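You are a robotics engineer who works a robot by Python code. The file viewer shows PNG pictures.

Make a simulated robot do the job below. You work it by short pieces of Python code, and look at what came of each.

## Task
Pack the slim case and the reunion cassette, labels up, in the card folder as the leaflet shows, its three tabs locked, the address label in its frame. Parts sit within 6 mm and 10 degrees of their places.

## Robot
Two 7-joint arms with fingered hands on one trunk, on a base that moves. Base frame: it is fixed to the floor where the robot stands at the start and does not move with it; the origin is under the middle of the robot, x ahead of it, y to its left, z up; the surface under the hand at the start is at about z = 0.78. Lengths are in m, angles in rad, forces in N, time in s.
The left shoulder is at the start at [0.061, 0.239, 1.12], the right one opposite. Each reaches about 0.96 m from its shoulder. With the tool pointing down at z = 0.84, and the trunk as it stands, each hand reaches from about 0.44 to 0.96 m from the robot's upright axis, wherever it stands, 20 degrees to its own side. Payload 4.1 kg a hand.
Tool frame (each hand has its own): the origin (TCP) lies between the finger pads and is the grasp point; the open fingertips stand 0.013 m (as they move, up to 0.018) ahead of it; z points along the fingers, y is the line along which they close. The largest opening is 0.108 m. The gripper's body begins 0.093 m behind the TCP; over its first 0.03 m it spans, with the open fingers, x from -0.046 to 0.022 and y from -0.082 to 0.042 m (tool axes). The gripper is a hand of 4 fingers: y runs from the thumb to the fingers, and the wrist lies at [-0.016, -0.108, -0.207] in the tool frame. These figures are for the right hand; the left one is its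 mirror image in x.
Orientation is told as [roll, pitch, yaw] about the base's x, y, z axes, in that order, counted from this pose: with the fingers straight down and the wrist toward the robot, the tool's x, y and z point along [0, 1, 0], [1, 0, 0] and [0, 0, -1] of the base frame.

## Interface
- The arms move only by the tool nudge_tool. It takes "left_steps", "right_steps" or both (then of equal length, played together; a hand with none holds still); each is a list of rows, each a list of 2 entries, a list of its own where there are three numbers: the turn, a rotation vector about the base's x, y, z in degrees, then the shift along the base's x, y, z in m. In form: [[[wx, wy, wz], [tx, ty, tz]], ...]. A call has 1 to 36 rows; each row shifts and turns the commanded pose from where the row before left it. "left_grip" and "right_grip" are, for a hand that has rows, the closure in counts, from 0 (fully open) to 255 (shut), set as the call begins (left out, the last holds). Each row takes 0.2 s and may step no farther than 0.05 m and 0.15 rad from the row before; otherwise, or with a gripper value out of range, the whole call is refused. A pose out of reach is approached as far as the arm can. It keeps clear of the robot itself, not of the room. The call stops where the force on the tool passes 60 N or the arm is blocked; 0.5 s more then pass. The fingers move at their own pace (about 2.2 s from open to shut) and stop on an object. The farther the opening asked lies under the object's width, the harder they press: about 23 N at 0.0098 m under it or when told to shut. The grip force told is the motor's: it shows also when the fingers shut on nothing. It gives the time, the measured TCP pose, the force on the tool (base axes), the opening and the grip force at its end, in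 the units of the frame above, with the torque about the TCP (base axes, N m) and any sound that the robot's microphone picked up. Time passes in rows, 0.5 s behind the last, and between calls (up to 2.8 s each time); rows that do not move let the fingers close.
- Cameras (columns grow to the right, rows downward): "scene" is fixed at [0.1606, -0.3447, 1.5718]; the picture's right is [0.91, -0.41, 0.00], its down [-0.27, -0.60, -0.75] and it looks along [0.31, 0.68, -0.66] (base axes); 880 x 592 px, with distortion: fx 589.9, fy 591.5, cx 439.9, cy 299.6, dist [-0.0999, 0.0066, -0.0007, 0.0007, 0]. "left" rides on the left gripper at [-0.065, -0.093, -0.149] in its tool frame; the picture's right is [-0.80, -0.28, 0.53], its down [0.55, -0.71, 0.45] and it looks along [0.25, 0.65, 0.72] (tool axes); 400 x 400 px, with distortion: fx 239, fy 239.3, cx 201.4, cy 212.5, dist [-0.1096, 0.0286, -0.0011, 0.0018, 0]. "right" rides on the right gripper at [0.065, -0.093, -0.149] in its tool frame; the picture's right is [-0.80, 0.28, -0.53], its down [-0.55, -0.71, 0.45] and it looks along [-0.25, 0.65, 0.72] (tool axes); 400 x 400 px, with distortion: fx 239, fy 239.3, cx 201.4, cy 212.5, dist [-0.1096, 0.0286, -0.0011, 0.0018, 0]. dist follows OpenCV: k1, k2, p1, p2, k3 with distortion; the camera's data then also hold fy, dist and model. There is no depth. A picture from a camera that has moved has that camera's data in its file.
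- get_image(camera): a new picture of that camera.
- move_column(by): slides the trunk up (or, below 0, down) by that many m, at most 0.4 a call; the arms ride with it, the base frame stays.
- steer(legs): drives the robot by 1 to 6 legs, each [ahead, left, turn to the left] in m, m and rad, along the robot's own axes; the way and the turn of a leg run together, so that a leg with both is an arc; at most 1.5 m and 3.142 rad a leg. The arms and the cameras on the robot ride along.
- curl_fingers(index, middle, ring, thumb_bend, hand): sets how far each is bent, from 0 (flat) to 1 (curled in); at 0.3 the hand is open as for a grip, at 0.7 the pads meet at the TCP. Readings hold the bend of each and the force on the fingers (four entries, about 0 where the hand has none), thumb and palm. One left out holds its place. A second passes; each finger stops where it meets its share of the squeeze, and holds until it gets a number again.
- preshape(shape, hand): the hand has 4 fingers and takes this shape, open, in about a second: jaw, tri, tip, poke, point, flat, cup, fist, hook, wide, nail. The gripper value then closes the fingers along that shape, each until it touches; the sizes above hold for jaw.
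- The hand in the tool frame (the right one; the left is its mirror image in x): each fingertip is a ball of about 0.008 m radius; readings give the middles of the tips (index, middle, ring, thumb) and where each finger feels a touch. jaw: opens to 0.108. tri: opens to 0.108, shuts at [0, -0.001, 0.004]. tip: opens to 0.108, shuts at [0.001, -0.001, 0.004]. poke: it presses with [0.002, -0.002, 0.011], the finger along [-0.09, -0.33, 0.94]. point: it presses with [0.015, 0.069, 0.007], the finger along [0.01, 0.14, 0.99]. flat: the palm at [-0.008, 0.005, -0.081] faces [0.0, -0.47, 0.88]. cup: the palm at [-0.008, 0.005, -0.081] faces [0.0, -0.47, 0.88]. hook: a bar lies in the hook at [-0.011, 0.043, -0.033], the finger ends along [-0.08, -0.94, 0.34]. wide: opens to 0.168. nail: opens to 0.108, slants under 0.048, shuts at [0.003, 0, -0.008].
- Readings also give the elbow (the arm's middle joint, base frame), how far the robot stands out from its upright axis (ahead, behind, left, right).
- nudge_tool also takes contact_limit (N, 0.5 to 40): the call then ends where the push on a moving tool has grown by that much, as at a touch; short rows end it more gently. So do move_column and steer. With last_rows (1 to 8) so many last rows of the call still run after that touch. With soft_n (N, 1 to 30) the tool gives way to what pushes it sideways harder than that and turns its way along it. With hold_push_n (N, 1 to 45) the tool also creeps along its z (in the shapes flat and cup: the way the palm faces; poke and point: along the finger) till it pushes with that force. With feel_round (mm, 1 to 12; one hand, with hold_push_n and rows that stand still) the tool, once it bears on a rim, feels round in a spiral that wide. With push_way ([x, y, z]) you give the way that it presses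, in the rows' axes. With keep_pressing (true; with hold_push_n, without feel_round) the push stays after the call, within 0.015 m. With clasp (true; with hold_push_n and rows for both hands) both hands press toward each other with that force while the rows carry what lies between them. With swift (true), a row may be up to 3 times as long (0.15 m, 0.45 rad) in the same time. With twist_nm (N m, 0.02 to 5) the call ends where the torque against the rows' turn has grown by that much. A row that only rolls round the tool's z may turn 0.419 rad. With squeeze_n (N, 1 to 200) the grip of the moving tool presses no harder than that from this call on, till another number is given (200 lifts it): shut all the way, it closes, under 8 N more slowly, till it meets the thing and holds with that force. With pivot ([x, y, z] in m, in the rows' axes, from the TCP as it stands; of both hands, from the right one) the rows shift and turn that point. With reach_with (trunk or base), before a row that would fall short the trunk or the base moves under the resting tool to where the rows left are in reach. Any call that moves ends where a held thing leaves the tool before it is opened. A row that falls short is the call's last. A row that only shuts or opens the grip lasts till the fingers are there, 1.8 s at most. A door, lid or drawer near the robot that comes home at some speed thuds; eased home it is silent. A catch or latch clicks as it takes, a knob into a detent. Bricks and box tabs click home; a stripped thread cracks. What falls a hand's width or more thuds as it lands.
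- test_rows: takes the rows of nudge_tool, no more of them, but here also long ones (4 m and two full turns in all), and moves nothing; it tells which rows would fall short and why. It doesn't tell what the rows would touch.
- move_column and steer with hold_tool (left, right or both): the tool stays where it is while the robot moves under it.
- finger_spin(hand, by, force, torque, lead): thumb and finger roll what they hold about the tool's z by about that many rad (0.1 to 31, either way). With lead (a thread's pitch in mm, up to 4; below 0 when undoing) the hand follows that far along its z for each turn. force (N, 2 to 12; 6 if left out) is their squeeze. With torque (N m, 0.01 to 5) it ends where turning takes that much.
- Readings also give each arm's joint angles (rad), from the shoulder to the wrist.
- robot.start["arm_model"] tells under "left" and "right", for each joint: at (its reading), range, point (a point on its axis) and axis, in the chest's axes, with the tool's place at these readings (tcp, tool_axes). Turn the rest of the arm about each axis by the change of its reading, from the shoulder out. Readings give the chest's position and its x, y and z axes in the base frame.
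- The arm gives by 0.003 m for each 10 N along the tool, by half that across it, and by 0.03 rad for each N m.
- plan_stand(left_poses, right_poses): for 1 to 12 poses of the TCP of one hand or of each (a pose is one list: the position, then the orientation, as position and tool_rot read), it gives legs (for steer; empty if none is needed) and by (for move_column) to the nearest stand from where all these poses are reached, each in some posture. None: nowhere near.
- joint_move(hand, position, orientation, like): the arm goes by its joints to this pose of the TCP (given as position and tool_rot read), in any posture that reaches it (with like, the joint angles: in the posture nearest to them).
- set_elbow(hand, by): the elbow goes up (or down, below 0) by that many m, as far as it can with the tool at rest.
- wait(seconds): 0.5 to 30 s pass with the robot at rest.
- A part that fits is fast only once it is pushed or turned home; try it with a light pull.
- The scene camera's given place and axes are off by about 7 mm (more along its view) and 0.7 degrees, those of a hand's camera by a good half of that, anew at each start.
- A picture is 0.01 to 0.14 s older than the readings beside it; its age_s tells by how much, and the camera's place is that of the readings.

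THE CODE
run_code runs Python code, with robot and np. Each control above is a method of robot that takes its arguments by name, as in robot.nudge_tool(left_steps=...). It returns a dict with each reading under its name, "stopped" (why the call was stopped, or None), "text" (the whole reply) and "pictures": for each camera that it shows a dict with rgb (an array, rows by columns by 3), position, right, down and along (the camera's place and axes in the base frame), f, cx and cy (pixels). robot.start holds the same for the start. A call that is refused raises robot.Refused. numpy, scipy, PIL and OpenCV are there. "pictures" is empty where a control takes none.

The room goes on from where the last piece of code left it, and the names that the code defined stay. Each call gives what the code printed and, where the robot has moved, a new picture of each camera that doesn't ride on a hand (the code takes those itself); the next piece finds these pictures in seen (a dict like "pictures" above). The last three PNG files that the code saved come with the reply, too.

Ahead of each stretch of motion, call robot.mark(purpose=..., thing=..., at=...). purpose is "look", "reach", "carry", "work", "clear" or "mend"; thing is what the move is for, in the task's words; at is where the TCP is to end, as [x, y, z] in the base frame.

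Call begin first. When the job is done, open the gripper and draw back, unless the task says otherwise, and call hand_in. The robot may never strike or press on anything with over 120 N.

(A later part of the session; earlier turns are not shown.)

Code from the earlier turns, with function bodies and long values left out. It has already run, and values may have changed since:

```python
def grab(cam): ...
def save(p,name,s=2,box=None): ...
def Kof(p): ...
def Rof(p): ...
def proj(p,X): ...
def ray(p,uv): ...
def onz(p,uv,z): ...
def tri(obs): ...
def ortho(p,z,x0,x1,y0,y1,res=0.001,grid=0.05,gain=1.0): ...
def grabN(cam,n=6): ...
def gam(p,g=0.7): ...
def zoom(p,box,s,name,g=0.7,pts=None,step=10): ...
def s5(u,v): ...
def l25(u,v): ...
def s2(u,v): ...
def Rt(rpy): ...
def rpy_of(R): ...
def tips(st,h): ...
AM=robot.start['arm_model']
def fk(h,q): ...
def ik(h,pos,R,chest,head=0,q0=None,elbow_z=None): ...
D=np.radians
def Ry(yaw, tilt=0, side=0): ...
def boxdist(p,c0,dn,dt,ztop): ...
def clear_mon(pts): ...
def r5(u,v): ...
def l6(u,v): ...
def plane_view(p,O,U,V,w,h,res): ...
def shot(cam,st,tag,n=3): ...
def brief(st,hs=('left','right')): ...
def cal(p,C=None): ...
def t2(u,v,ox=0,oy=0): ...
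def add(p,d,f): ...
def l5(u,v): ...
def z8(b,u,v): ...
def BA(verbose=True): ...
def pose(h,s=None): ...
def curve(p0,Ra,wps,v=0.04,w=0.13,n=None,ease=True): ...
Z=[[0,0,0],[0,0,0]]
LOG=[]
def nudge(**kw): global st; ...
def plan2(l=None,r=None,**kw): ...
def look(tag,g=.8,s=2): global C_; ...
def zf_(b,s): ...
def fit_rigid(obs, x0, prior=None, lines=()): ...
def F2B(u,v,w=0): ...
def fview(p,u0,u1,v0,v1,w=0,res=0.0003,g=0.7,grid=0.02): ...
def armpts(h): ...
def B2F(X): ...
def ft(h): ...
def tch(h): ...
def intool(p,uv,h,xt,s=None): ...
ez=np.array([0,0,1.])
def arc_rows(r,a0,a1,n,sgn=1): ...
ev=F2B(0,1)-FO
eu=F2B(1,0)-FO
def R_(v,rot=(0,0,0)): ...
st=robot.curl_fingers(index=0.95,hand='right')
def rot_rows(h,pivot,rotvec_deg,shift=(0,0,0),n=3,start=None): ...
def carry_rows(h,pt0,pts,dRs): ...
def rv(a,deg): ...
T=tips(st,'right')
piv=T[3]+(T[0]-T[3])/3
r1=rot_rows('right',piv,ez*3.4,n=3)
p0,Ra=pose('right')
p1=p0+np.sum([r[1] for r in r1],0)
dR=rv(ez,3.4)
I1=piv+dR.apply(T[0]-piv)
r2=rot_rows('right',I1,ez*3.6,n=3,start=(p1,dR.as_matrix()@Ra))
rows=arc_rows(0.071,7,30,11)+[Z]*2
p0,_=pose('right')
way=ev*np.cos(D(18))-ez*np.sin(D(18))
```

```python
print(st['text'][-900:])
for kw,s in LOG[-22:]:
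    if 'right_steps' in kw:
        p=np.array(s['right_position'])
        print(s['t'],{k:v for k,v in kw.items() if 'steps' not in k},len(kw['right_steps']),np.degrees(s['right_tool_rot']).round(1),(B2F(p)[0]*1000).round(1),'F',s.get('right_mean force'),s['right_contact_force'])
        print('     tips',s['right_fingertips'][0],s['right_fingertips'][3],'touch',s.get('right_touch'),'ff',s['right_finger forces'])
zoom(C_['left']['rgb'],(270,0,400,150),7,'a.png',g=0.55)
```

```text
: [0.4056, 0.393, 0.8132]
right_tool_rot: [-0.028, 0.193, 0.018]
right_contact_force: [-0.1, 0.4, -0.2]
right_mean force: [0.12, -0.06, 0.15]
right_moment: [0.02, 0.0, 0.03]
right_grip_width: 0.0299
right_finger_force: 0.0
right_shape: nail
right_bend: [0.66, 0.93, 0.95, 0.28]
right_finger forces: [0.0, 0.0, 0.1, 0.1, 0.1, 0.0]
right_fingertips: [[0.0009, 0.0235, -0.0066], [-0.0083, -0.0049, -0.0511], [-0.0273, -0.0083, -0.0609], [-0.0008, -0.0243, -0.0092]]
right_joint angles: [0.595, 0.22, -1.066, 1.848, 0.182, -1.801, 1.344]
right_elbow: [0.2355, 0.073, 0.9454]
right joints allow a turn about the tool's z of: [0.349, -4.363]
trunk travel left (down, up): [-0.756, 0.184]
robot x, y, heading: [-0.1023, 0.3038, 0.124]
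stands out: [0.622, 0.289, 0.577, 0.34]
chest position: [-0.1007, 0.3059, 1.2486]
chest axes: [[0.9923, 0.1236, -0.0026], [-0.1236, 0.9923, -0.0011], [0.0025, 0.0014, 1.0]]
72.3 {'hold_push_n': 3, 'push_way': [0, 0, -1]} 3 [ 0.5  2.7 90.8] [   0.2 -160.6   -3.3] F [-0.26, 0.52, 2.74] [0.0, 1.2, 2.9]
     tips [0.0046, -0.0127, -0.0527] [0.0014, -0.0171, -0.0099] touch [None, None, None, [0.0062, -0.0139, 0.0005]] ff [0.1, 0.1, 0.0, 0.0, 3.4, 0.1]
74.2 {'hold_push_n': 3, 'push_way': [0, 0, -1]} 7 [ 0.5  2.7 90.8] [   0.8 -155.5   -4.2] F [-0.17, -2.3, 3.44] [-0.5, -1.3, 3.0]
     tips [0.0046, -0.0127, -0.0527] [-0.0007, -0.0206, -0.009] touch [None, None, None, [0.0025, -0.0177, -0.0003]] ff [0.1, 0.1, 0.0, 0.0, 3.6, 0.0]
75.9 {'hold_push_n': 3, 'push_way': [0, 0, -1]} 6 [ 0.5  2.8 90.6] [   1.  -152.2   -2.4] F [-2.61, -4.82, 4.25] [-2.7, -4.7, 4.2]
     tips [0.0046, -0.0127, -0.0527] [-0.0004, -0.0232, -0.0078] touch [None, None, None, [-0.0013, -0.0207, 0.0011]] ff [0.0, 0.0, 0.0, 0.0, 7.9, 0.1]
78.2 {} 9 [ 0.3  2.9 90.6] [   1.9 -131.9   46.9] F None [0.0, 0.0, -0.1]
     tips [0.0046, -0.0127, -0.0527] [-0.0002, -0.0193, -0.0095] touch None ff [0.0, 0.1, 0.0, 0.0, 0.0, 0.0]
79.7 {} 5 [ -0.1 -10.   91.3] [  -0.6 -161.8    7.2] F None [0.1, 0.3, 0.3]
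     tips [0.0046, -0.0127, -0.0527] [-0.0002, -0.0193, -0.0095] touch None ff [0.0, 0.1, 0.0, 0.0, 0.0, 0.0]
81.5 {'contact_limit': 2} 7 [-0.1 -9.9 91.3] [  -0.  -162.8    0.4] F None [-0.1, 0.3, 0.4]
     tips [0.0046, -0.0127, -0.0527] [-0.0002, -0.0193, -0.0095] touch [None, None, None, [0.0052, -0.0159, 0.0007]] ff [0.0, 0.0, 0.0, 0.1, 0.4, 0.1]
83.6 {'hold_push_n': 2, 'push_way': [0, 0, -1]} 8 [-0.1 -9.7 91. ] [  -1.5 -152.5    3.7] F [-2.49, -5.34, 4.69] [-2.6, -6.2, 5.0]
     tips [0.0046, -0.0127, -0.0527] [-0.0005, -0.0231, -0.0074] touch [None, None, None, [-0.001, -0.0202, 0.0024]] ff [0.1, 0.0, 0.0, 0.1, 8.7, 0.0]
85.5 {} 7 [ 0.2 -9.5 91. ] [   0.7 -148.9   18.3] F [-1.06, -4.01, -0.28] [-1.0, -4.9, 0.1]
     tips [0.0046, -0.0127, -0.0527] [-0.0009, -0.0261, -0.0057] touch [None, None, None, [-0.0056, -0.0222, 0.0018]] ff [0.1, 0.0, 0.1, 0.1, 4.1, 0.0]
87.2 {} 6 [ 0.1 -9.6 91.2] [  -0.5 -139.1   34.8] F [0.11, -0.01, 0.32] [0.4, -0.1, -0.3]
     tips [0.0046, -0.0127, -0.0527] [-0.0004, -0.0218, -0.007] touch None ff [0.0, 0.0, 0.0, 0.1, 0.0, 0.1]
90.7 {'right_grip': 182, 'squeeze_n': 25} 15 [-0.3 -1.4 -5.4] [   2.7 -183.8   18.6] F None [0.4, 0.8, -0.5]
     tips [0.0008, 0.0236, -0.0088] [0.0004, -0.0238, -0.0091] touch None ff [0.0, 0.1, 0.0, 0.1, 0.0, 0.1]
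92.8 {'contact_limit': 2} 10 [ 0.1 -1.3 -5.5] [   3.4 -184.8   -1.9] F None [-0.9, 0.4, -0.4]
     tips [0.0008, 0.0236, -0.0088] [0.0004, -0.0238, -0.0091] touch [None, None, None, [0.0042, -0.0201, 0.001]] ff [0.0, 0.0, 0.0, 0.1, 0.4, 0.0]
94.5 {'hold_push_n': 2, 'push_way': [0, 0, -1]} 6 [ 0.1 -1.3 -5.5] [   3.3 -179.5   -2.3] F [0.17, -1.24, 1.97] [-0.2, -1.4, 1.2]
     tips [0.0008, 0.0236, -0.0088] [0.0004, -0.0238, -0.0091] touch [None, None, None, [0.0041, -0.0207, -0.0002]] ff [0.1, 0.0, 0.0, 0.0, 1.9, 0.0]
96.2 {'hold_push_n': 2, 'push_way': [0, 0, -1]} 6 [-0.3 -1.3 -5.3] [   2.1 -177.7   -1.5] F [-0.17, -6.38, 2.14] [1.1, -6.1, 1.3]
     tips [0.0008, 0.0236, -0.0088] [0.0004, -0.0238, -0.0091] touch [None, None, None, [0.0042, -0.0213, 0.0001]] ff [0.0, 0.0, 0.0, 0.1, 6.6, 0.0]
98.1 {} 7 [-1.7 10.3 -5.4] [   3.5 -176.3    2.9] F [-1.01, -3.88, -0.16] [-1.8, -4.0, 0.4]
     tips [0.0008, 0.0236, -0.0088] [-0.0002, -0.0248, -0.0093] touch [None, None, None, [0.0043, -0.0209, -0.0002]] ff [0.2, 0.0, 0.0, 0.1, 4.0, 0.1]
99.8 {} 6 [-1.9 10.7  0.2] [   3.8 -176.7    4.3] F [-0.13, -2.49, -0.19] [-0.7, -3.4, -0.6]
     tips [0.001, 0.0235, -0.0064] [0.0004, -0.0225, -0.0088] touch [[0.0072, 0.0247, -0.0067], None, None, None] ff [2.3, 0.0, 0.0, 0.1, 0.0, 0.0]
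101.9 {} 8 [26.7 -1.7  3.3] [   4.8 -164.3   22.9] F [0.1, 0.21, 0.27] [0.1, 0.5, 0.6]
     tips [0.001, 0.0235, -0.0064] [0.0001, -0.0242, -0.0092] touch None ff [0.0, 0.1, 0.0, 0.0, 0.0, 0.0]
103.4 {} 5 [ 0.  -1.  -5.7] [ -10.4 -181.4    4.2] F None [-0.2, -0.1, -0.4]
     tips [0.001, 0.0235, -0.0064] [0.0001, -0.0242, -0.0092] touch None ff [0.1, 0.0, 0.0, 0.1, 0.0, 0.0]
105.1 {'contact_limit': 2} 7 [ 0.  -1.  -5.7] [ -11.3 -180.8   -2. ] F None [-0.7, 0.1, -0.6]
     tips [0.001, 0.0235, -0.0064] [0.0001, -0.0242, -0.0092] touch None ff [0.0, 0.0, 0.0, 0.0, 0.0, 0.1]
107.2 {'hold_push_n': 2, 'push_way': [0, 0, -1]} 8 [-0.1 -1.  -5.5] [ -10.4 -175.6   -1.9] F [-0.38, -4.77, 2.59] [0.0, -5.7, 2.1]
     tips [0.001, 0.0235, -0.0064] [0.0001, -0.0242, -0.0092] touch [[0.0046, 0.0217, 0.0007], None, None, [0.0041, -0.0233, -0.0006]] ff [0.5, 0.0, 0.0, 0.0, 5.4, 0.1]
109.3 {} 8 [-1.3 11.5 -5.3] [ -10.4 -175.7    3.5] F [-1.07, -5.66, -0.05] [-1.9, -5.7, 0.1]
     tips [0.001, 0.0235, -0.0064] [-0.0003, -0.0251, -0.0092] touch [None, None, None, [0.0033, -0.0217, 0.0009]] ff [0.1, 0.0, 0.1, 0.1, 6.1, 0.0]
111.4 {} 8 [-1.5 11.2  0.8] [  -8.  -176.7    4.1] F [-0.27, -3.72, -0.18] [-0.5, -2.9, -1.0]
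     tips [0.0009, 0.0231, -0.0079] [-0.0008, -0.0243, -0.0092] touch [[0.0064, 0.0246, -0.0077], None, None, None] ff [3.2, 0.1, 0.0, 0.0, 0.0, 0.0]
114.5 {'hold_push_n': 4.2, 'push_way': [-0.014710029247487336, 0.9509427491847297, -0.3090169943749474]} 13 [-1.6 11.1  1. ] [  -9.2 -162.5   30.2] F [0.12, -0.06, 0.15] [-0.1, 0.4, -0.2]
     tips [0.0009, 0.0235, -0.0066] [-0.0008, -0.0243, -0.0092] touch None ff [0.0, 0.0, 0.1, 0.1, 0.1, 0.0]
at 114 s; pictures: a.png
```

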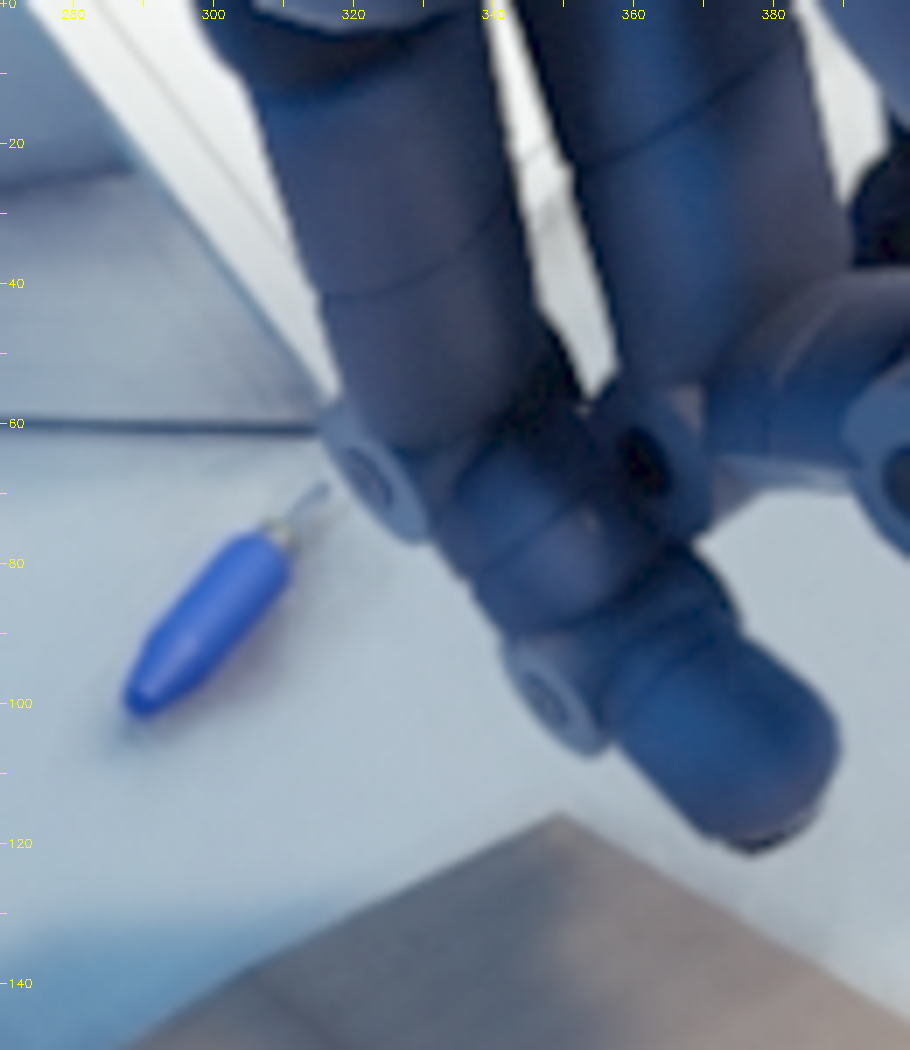

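```python
print(np.round(AM['right']['range'],2).tolist()); print(np.round(AM['left']['range'],2).tolist())
ch=np.array(st['chest position']);
def RR(yaw,tilt,lean):  # lean>0: right hand leans outward (to -v), about eu
    return rv(eu,lean).as_matrix()@Ry(yaw,tilt)
print((RR(0,0,20)@np.array([0,0,1])).round(2))
for yaw,tilt,lean,z in [(-5,-1,0,0.781),(-5,20,0,0.79),(-5,20,12,0.79),(0,20,12,0.79),(0,20,30,0.82),(0,0,30,0.82),(0,-10,35,0.81)]:
    for ez_ in [0.88,0.91,0.94]:
        q,e1,e2,pts=ik('right',[0.405,0.38,z],RR(yaw,tilt,lean),ch,0.124,q0=st['right_joint angles'],elbow_z=ez_)
        print(yaw,tilt,lean,ez_,q.round(2),round(e1,4),round(e2,3),pts[3].round(2))
```

```text
[[-1.15, 2.97], [-0.4, 2.57], [-2.57, 2.57], [0.03, 2.51], [-2.86, 2.86], [-2.01, 2.01], [-3.0, 3.0]]
[[-1.15, 2.97], [-0.4, 2.57], [-2.57, 2.57], [0.03, 2.51], [-2.86, 2.86], [-2.01, 2.01], [-3.0, 3.0]]
[-0.01  0.34 -0.94]
-5 -1 0 0.88 [ 0.24 -0.   -0.88  1.73 -0.43 -1.59  1.1 ] 0.0 0.0 [0.1  0.12 0.88]
-5 -1 0 0.91 [ 0.44  0.19 -1.11  1.79 -0.19 -1.69  1.4 ] 0.0 0.0 [0.18 0.07 0.91]
-5 -1 0 0.94 [ 0.57  0.28 -1.26  1.82 -0.05 -1.71  1.59] 0.0 0.0 [0.23 0.05 0.94]
-5 20 0 0.88 [ 0.34 -0.12 -0.64  1.67 -0.13 -1.82  0.92] 0.0 0.0 [0.13 0.16 0.9 ]
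-5 20 0 0.91 [ 0.45  0.06 -0.81  1.73  0.11 -1.84  1.16] 0.0 0.0 [0.18 0.11 0.91]
-5 20 0 0.94 [ 0.57  0.22 -0.99  1.78  0.32 -1.79  1.39] 0.0 0.0 [0.23 0.07 0.94]
-5 20 12 0.88 [ 0.29 -0.03 -0.61  1.79  0.05 -1.7   0.96] 0.0 0.0 [0.12 0.13 0.89]
-5 20 12 0.91 [ 0.42  0.2  -0.83  1.84  0.27 -1.65  1.26] 0.0 0.0 [0.18 0.06 0.91]
-5 20 12 0.94 [ 0.53  0.33 -0.98  1.87  0.4  -1.58  1.44] 0.0 0.0 [0.22 0.02 0.94]
0 20 12 0.88 [ 0.29 -0.02 -0.61  1.8   0.07 -1.68  0.88] 0.0 0.0 [0.13 0.12 0.89]
0 20 12 0.91 [ 0.42  0.21 -0.82  1.85  0.29 -1.63  1.17] 0.0 0.0 [0.18 0.05 0.91]
0 20 12 0.94 [ 0.53  0.34 -0.97  1.88  0.4  -1.55  1.35] 0.0 0.0 [0.22 0.02 0.94]
0 20 30 0.88 [ 0.25  0.13 -0.57  1.96  0.37 -1.49  0.97] 0.0 0.0 [0.12 0.06 0.88]
0 20 30 0.91 [ 0.35  0.34 -0.75  1.98  0.47 -1.36  1.2 ] 0.0 0.0 [ 0.17 -0.    0.91]
0 20 30 0.94 [ 0.44  0.46 -0.89  1.99  0.52 -1.26  1.36] 0.0 0.0 [ 0.2  -0.03  0.94]
0 0 30 0.88 [ 0.17  0.25 -0.82  2.02 -0.07 -1.22  1.28] 0.0 0.0 [0.09 0.02 0.88]
0 0 30 0.91 [ 0.3   0.41 -0.99  2.03 -0.04 -1.2   1.53] 0.0 0.0 [ 0.15 -0.03  0.91]
0 0 30 0.94 [ 0.42  0.51 -1.13  2.03 -0.03 -1.18  1.72] 0.0 0.0 [ 0.19 -0.05  0.94]
0 -10 35 0.88 [ 0.11  0.3  -0.91  1.95 -0.34 -1.    1.53] 0.0 0.0 [ 0.07 -0.    0.88]
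0 -10 35 0.91 [ 0.27  0.45 -1.09  1.96 -0.36 -1.05  1.81] 0.0 0.0 [ 0.13 -0.05  0.91]
0 -10 35 0.94 [ 0.4   0.54 -1.25  1.96 -0.36 -1.08  2.01] 0.0 0.0 [ 0.18 -0.06  0.94]
at 114 s; pictures: none, as the robot has not moved
```

```python
robot.mark(purpose='mend',thing='card folder (hold it down more firmly)',at=pose('left')[0].tolist())
nudge(left_steps=[Z]*5,left_grip=135,squeeze_n=22,hold_push_n=24,push_way=[0,0,-1],keep_pressing=True); brief(st,['left']); print(st['left_mean force'],st.get('left_still pressing with'),ft('left'),tch('left'))
Rs=Ry(-5.0,-1.5)
tg=F2B(0.001,-0.1805,-0.0008)
robot.mark(purpose='mend',thing='right side wall of the card folder',at=tg.tolist())
nudge(**plan2(r=[(F2B(0.0,-0.181,0.010),Rs),(tg,Rs)],v=0.012,w=0.07)); brief(st); print(ft('right'),tch('right'),B2F(pose('right')[0]))
look('c5')
```

```text
t 116.0 stopped None base [-0.1023, 0.3038, 0.124] chest [-0.1024, 0.3044, 1.2488]
  left [0.41, 0.5458, 0.803] [-1.8 -4.3  0.3] F [-1.9, 2.8, 21.4] M [0.04, -0.23, 0.0] w 0.1076 ff [13.0, 5.1, 2.3, 0.0, 22.5, 0.0] elb [0.0813, 0.832, 1.0214] q [0.468, 0.874, -1.141, 2.1, 0.077, -1.162, 1.319]
[-1.39, 2.21, 19.74] 24 [[60.0, -18.6, 23.1], [60.3, -1.0, 21.4], [59.9, 16.8, 22.5], [-52.8, -3.0, 12.0]] [[53.5, -20.0, 29.1], [54.5, -1.0, 22.4], [53.9, 18.0, 25.4], [-49.1, -3.5, 25.2]]
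t 117.7 stopped None base [-0.1023, 0.3038, 0.124] chest [-0.1025, 0.3042, 1.2489]
  left [0.41, 0.5457, 0.8029] [-1.8 -4.3  0.3] F [-1.2, 3.1, 22.3] M [0.07, -0.22, 0.0] w 0.1076 ff [13.1, 5.1, 2.3, 0.1, 22.5, 0.0] elb [0.0813, 0.832, 1.0214] q [0.468, 0.874, -1.141, 2.098, 0.079, -1.162, 1.319]
  right [0.4151, 0.3745, 0.783] [ 0.2 -1.  -4.8] F [0.4, -0.1, -0.8] M [0.03, 0.04, -0.01] w 0.0299 ff [0.0, 0.0, 0.1, 0.0, 0.0, 0.1] elb [0.2102, 0.0458, 0.9261] q [0.515, 0.26, -1.168, 1.81, -0.098, -1.688, 1.487]
[[23.3, -182.6, 7.0], [-6.7, -189.0, 51.0], [-12.1, -207.6, 60.7], [-24.5, -179.6, 8.8]] [] [[-3.00624670e-05 -1.81160186e-01  0.00000000e+00]]
at 118 s; pictures: scene, hands.png
```

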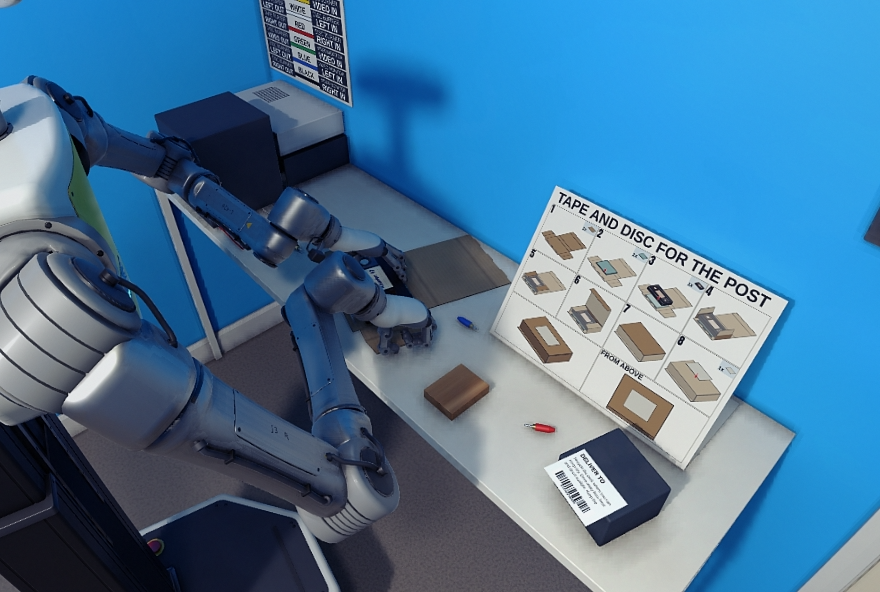

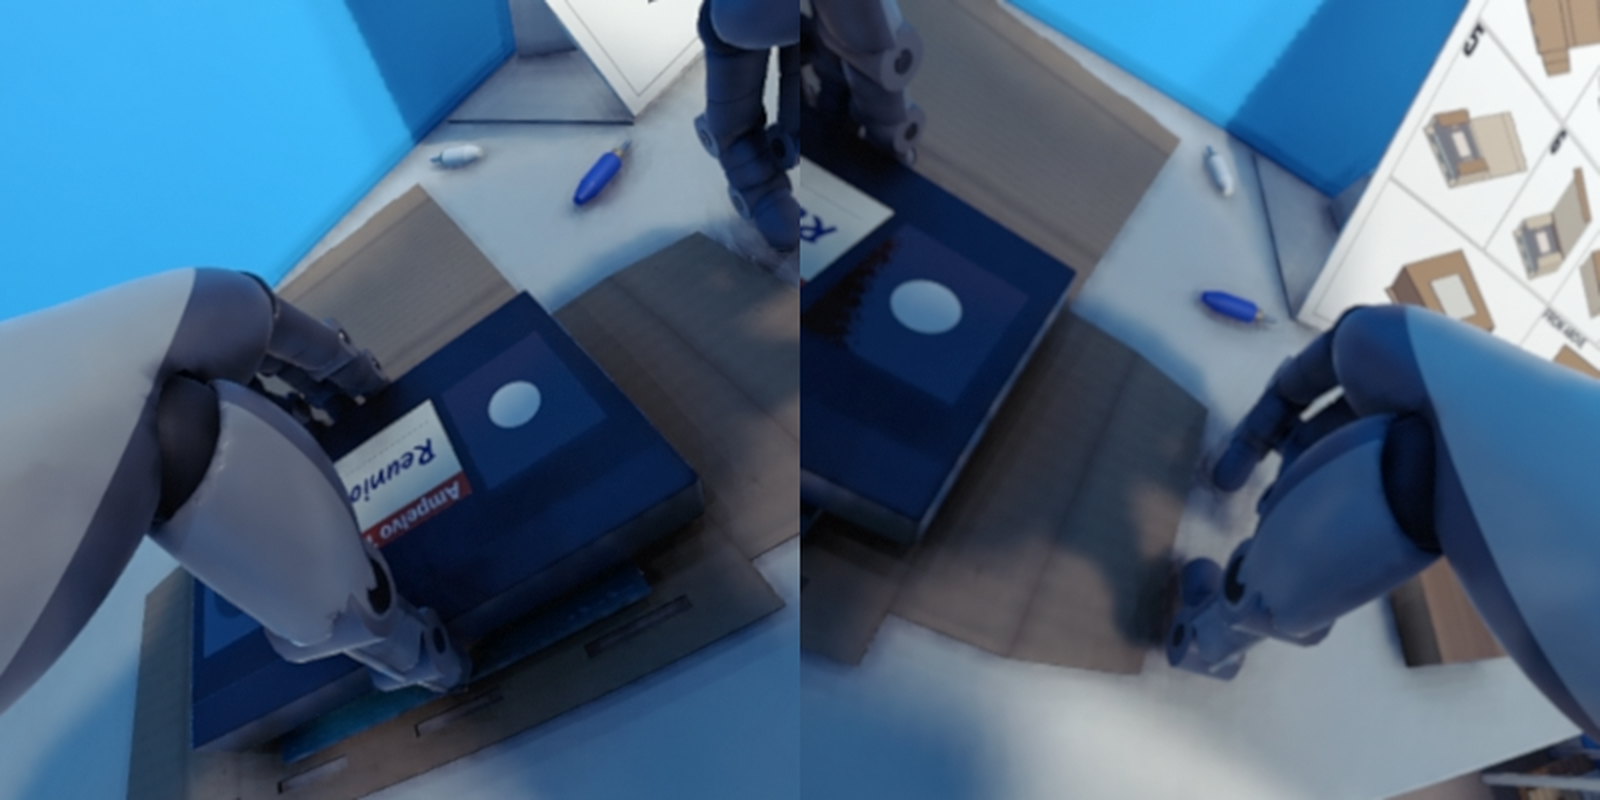

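```python
rows=[R_(-ez*0.0018),R_(ev*0.0008),R_(ev*0.002),R_(ev*0.002),R_(ev*0.0015),R_(ev*0.001)]+[Z]*2
robot.mark(purpose='work',thing='right side wall of the card folder',at=F2B(0,-0.1738,-0.002).tolist())
nudge(right_steps=rows,hold_push_n=2,push_way=[0,0,-1]); brief(st); print(st['right_mean force'],st['left_mean force']); print(ft('right'),tch('right'),B2F(pose('right')[0]),st['right_touch'],st['right_fingertips'])
```

```text
t 119.8 stopped None base [-0.1023, 0.3038, 0.124] chest [-0.1023, 0.3051, 1.2497]
  left [0.41, 0.5456, 0.8029] [-1.8 -4.3  0.3] F [-2.5, 3.5, 21.1] M [0.02, -0.23, -0.04] w 0.1076 ff [13.0, 5.2, 2.3, 0.1, 22.5, 0.0] elb [0.0813, 0.832, 1.0214] q [0.468, 0.874, -1.141, 2.098, 0.079, -1.161, 1.319]
  right [0.4174, 0.3791, 0.7803] [ 0.1 -1.  -4.7] F [1.0, -4.4, 0.8] M [0.02, -0.01, 0.08] w 0.0326 ff [1.1, 0.0, 0.0, 0.0, 4.0, 0.0] elb [0.2097, 0.0535, 0.9282] q [0.518, 0.246, -1.171, 1.791, -0.099, -1.682, 1.487]
[0.35, -3.84, 1.26] [-2.32, 3.95, 21.18]
[[26.1, -178.2, 5.4], [-4.3, -184.3, 48.3], [-9.7, -202.9, 58.0], [-21.7, -174.0, 6.7]] [[23.4, -173.2, -3.4], None, None, [-20.1, -170.4, -1.9]] [[ 0.00234081 -0.17659631 -0.0027    ]] [[0.0054, 0.0206, 0.0011], None, None, [0.004, -0.0229, -0.0012]] [[0.0007, 0.0239, -0.0077], [-0.0083, -0.0049, -0.0511], [-0.0273, -0.0083, -0.0609], [0.0003, -0.024, -0.0098]]
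at 120 s; pictures: scene
```

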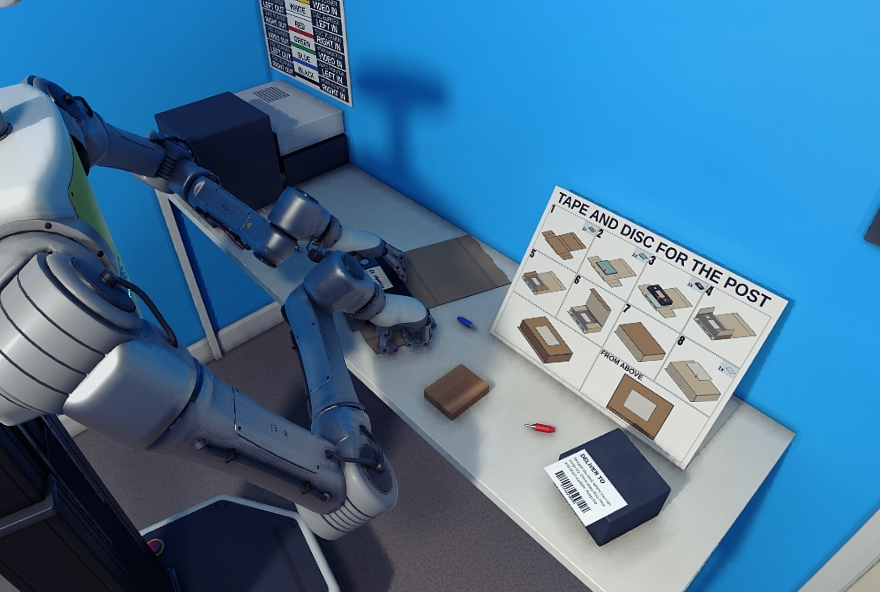

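```python
nudge(right_steps=[R_(ev*0.001),R_(ev*0.001)]+[Z]*2); brief(st); print(st['right_mean force'],st['left_mean force']); print(ft('right'),tch('right'),B2F(pose('right')[0]),st['right_touch'],st['right_fingertips'])
```

```text
t 121.1 stopped None base [-0.1023, 0.3038, 0.124] chest [-0.1024, 0.3047, 1.2498]
  left [0.41, 0.5456, 0.8029] [-1.8 -4.3  0.3] F [-1.9, 4.0, 20.9] M [-0.01, -0.18, -0.02] w 0.1076 ff [13.0, 5.2, 2.3, 0.0, 22.3, 0.0] elb [0.0813, 0.832, 1.0214] q [0.468, 0.874, -1.141, 2.098, 0.079, -1.161, 1.319]
  right [0.4176, 0.3793, 0.7806] [ 0.1 -0.9 -4.7] F [-0.8, -7.5, 2.7] M [0.02, 0.06, 0.14] w 0.0305 ff [0.0, 0.1, 0.0, 0.0, 8.0, 0.1] elb [0.2101, 0.0518, 0.9263] q [0.52, 0.244, -1.169, 1.789, -0.098, -1.682, 1.485]
[-0.07, -7.56, 3.2] [-1.99, 4.34, 20.83]
[[26.4, -178.4, 6.1], [-3.9, -184.2, 48.6], [-9.3, -202.7, 58.3], [-21.0, -174.2, 5.7]] [None, None, None, [-18.4, -171.4, -3.0]] [[ 0.00254388 -0.17639943 -0.0024    ]] [None, None, None, [0.0029, -0.0213, 0.0003]] [[0.0003, 0.0241, -0.0081], [-0.0083, -0.0049, -0.0511], [-0.0273, -0.0083, -0.0609], [-0.0001, -0.0235, -0.0085]]
at 121 s; pictures: scene
```

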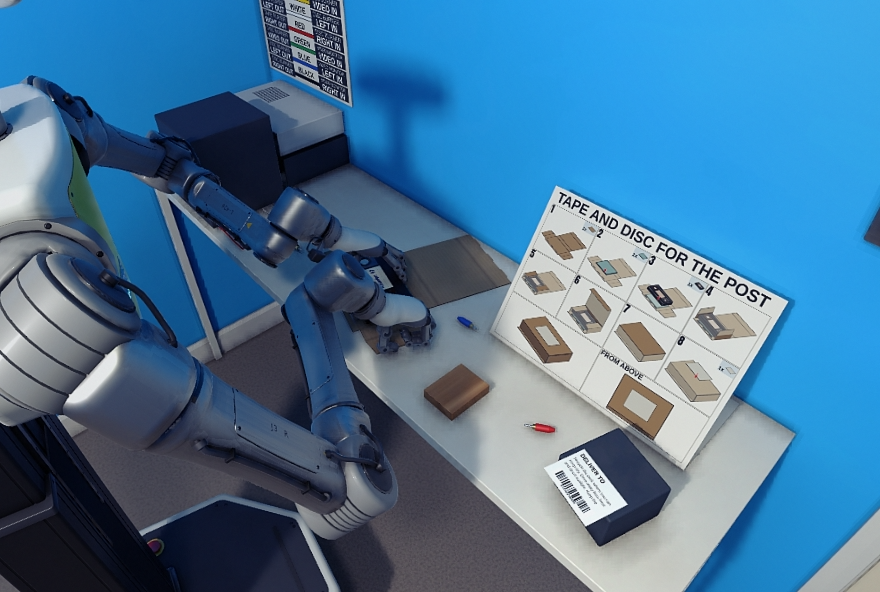

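```python
def seg_rows(h,p0,pt0,path,s0,s1,n,extra=np.zeros(3)):
    """path(s)->(point offset, cumulative rotation); p0 TCP at s=0"""
    rows=[]
    def P(s):
        d,dR=path(s); return pt0+d+dR.apply(p0-pt0),dR
    pp,rp=P(s0)
    for i in range(1,n+1):
        p,dR=P(s0+(s1-s0)*i/n)
        rows.append([np.degrees((dR*rp.inv()).as_rotvec()).tolist(),(p-pp+extra/n).tolist()]); pp=p; rp=dR
    return rows
def rep(h):
    F=np.array(st.get(h+'_mean force') or st[h+'_contact_force'])
    print(st['t'],st['stopped'],np.degrees(st[h+'_tool_rot']).round(1),'F',F,'ff',st[h+'_finger forces'],'\n   tips',ft(h)[0],ft(h)[3],'touch',tch(h))
    return F
p0,Ra=pose('right'); N0=p0+Ra@np.array([0.0036,-0.0205,0.0009])
def path(s):
    a=D(13*s); return ev*0.071*(1-np.cos(a))+ez*(0.071*np.sin(a)+0.0012*min(1,s*12)), rv(eu,12*s**1.5)*rv(ez,-2.5*min(1,2*s))*rv(ev,20*max(0,s-0.06)/0.94)
robot.mark(purpose='work',thing='right side wall of the card folder',at=(N0+path(1)[0]+path(1)[1].apply(p0-N0)).tolist())
ex=np.zeros(3)
for s0,s1 in [(0,.5),(.5,1)]:
    nudge(right_steps=seg_rows('right',p0,N0,path,s0,s1,6,ex)+[Z]*2); F=rep('right')
    if -F[1]<2: break
    ex=ev*np.clip((8+F[1])*0.0004,-0.001,0.0015)
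look('c6')
```

```text
123.2 None [ 3.4  8.4 -6.7] F [-0.38 -8.2   0.1 ] ff [0.0, 0.0, 0.0, 0.0, 8.1, 0.0] 
   tips [25.8, -179.4, 7.4] [-20.8, -173.6, 14.7] touch [None, None, None, [-17.8, -169.1, 5.9]]
125.3 None [10.7 19.9 -3.3] F [-0.08 -8.58  0.44] ff [0.1, 0.1, 0.0, 0.1, 8.5, 0.1] 
   tips [24.5, -177.0, 4.8] [-20.1, -173.8, 19.7] touch [None, None, None, [-19.8, -168.3, 12.1]]
at 125 s; pictures: scene, hands.png
```

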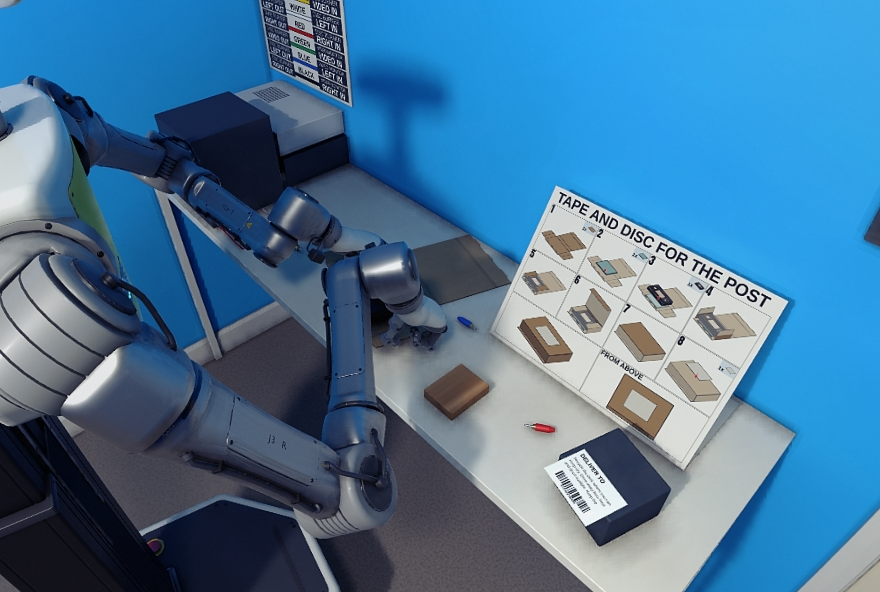

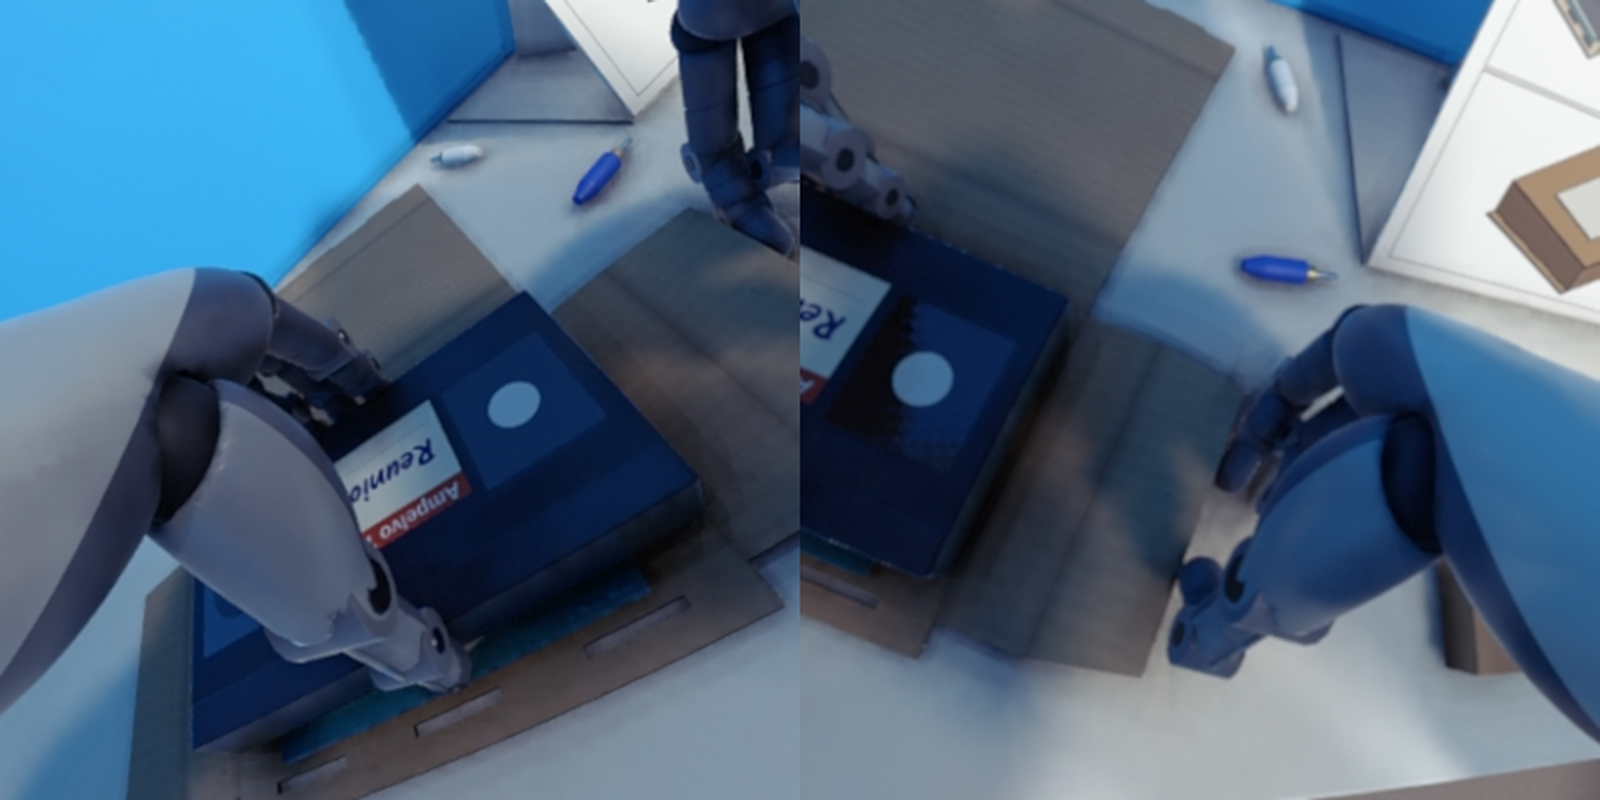

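```python
p0,Ra=pose('right'); N0=F2B(*(np.array(tch('right')[3])/1000))
def path(s):
    a0=D(11.3); a=a0+D(6*s); return ev*0.071*(np.cos(a0)-np.cos(a))+ez*0.071*(np.sin(a)-np.sin(a0)), rv(ez,3*s)*rv(eu,14*s)
robot.mark(purpose='work',thing='right side wall of the card folder',at=(N0+path(1)[0]+path(1)[1].apply(p0-N0)).tolist())
nudge(right_steps=seg_rows('right',p0,N0,path,0,1,7)+[Z]*2); F=rep('right'); brief(st)
look('c7')
```

```text
127.6 None [25.7 20.3  4.8] F [-0.05 -7.03  0.55] ff [0.4, 0.1, 0.0, 0.0, 7.4, 0.1] 
   tips [25.7, -168.9, 11.2] [-19.6, -173.1, 26.5] touch [[45.9, -167.1, 18.5], None, None, [-18.2, -165.7, 19.4]]
t 127.6 stopped None base [-0.1023, 0.3038, 0.124] chest [-0.1041, 0.3037, 1.2488]
  left [0.41, 0.5457, 0.8029] [-1.7 -4.1  0.3] F [-1.3, 3.0, 20.8] M [0.05, -0.16, -0.01] w 0.1075 ff [13.3, 5.3, 2.6, 0.0, 22.1, 0.1] elb [0.0773, 0.8329, 1.0252] q [0.468, 0.876, -1.14, 2.098, 0.079, -1.159, 1.319]
  right [0.4155, 0.3873, 0.7948] [25.7 20.3  4.8] F [-1.1, -7.9, 1.6] M [0.08, 0.1, 0.16] w 0.031 ff [0.4, 0.1, 0.0, 0.0, 7.4, 0.1] elb [0.1843, 0.0199, 0.9165] q [0.408, 0.304, -0.813, 1.885, 0.412, -1.415, 1.295]
at 128 s; pictures: scene, hands.png
```

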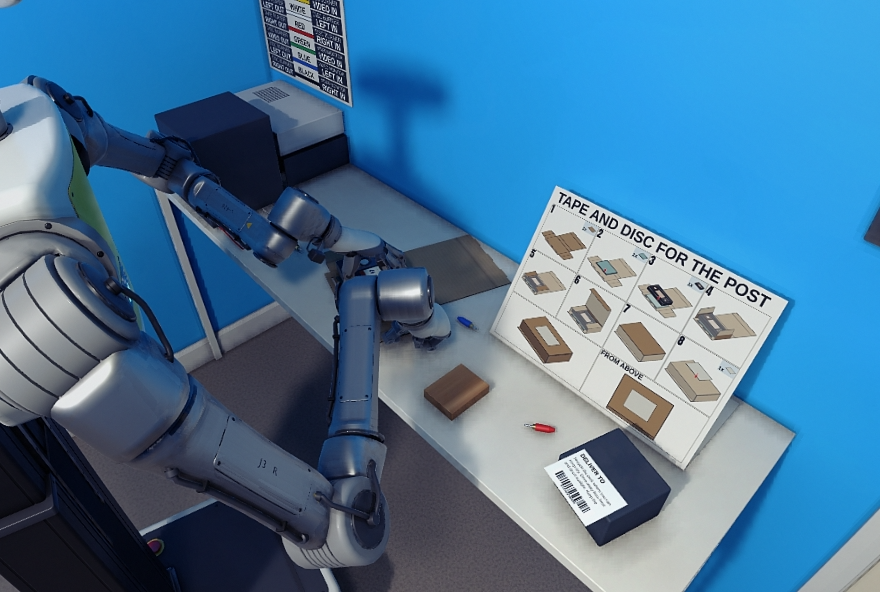

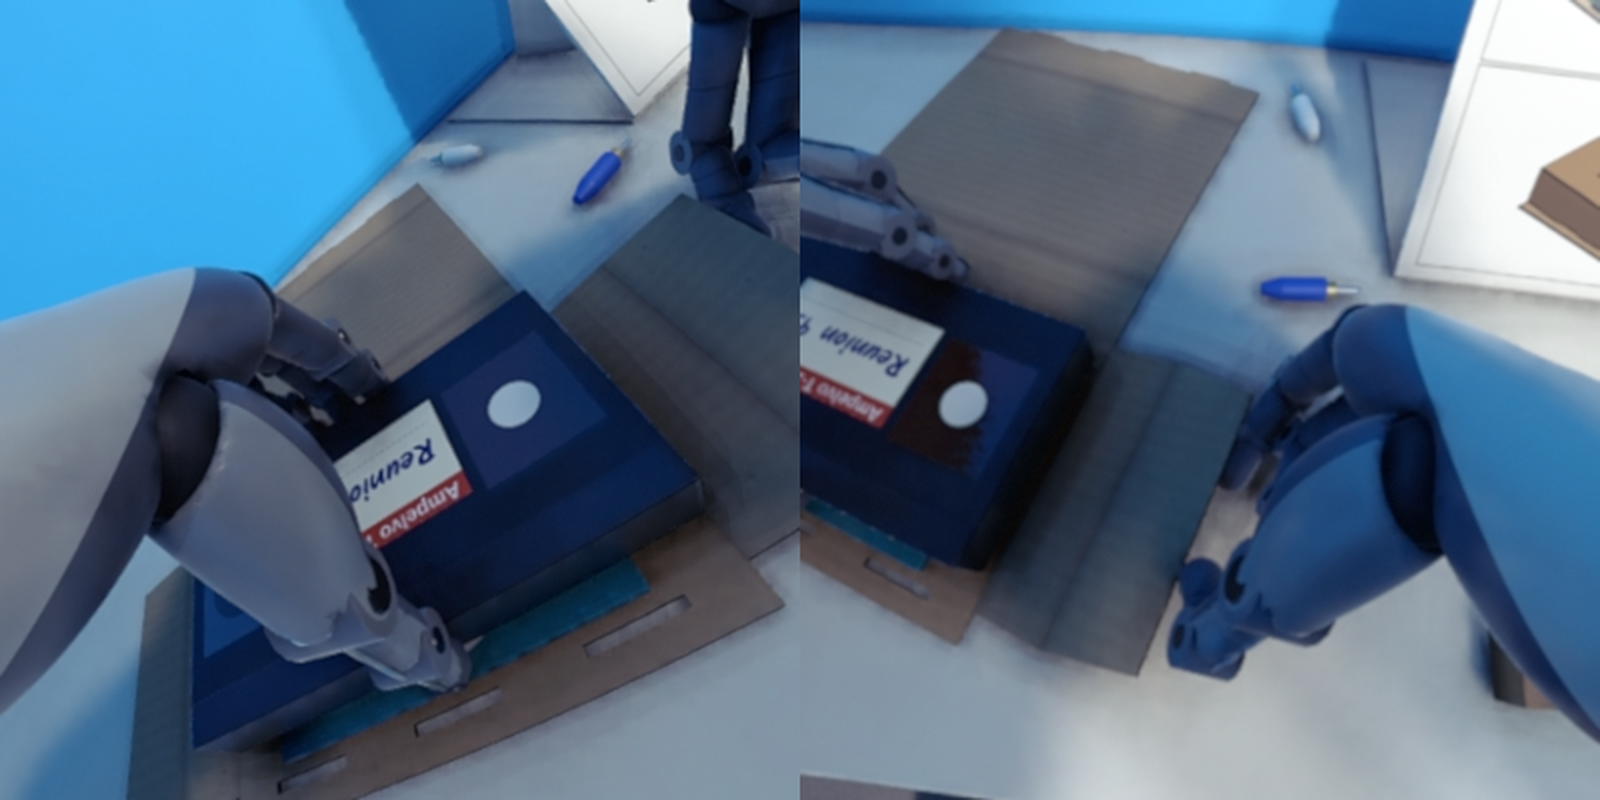

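```python
p0,Ra=pose('right'); N0=F2B(*(np.array(tch('right')[0])/1000))
def path(s):
    t=max(0,s-0.2)/0.8; a0=D(16.8); a=a0+D(19*t)
    return ev*0.071*(np.cos(a0)-np.cos(a))+ez*0.071*(np.sin(a)-np.sin(a0)), rv(eu,4*t)*rv(ev,-17*t)*rv(ez,4.5*min(1,s/0.25))
robot.mark(purpose='work',thing='right side wall of the card folder',at=(N0+path(1)[0]+path(1)[1].apply(p0-N0)).tolist())
for s0,s1,n in [(0,.5,7),(.5,1,6)]:
    nudge(right_steps=seg_rows('right',p0,N0,path,s0,s1,n)+[Z]*2); F=rep('right')
    if -F[1]<1.5: break
brief(st); look('c8')
```

```text
129.9 None [26.4 14.2  9.2] F [-0.27 -3.88  0.27] ff [4.1, 0.0, 0.0, 0.0, 0.0, 0.0] 
   tips [26.1, -165.3, 15.3] [-18.4, -173.2, 27.8] touch [[48.5, -163.8, 26.4], None, None, None]
132.0 None [27.3  3.3  8.8] F [ 1.01 -1.98 -0.4 ] ff [2.2, 0.0, 0.0, 0.0, 0.0, 0.1] 
   tips [27.1, -156.7, 26.7] [-19.0, -164.6, 30.4] touch [[46.9, -155.6, 42.2], None, None, None]
t 132.0 stopped None base [-0.1023, 0.3038, 0.124] chest [-0.104, 0.3044, 1.2488]
  left [0.41, 0.5457, 0.8028] [-1.7 -4.1  0.3] F [-0.4, 1.6, 19.8] M [0.0, -0.16, -0.03] w 0.1075 ff [13.1, 5.2, 2.5, 0.0, 22.5, 0.0] elb [0.0768, 0.8311, 1.0261] q [0.468, 0.874, -1.14, 2.098, 0.079, -1.161, 1.319]
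  right [0.4183, 0.3981, 0.804] [27.3  3.3  8.8] F [0.4, -2.2, 0.5] M [0.06, 0.01, -0.08] w 0.0317 ff [2.2, 0.0, 0.0, 0.0, 0.0, 0.1] elb [0.1513, 0.003, 0.9049] q [0.316, 0.319, -0.878, 1.934, 0.136, -1.185, 1.232]
at 132 s; pictures: scene, hands.png
```

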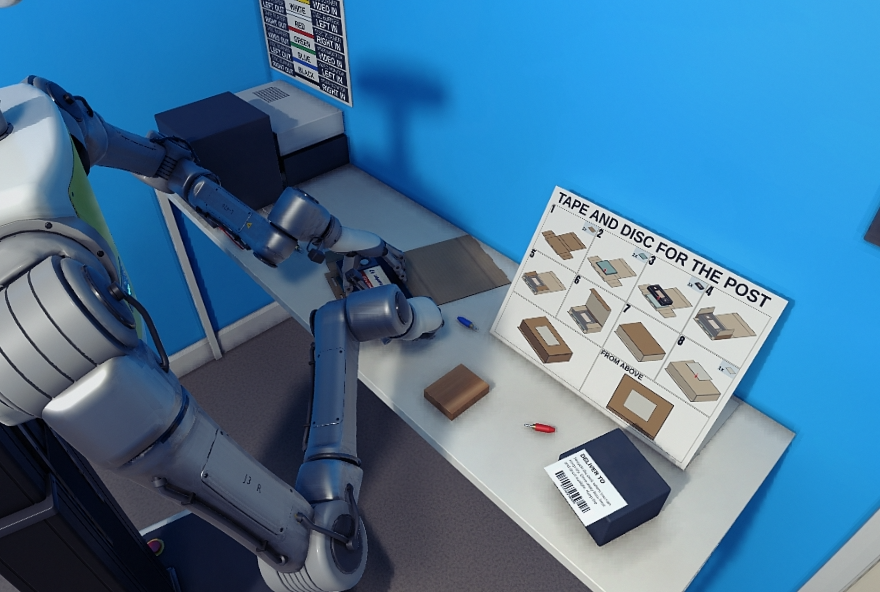

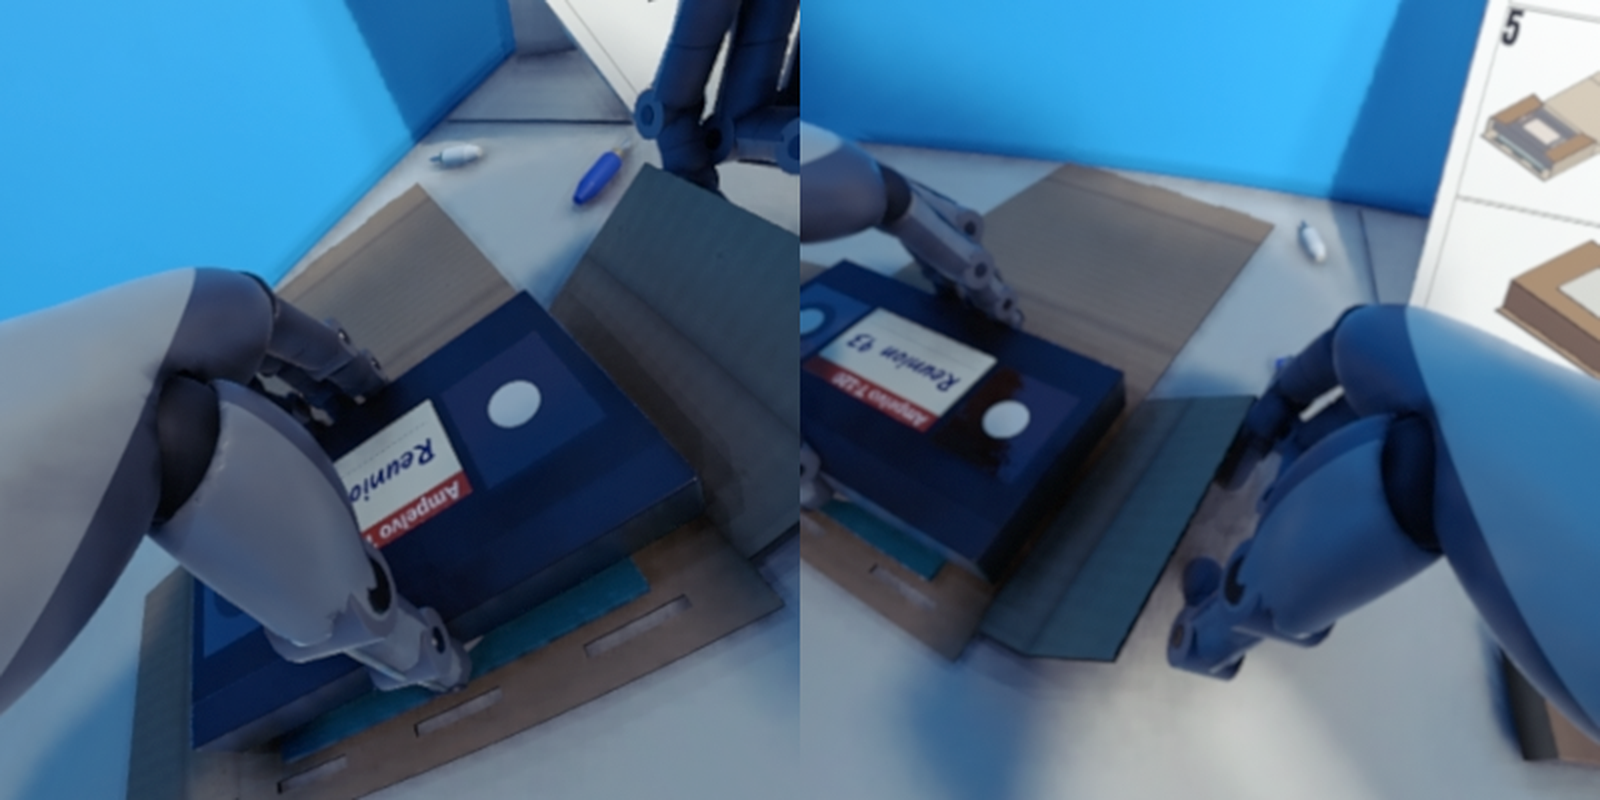

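```python
print(B2F(pose('right')[0]))
kw=plan2(r=[(F2B(0.002,-0.141,0.031),RR(1.5,0,35)),(F2B(0,-0.122,0.029),RR(0.9,0,41)),(F2B(0,-0.107,0.023),RR(0.9,0,43))],v=0.007,w=0.07)
print(len(kw['right_steps']),robot.test_rows(right_steps=kw['right_steps']+[R_(ev*0.012)])['text'])
```

```text
[[ 0.00353458 -0.1576125   0.021     ]]
10 every row is in reach
right fingertips at the last pose, as now bent (base frame): [[0.438, 0.457, 0.812], [0.412, 0.42, 0.836], [0.408, 0.4, 0.831], [0.391, 0.455, 0.811]]
at 132 s; pictures: scene
```

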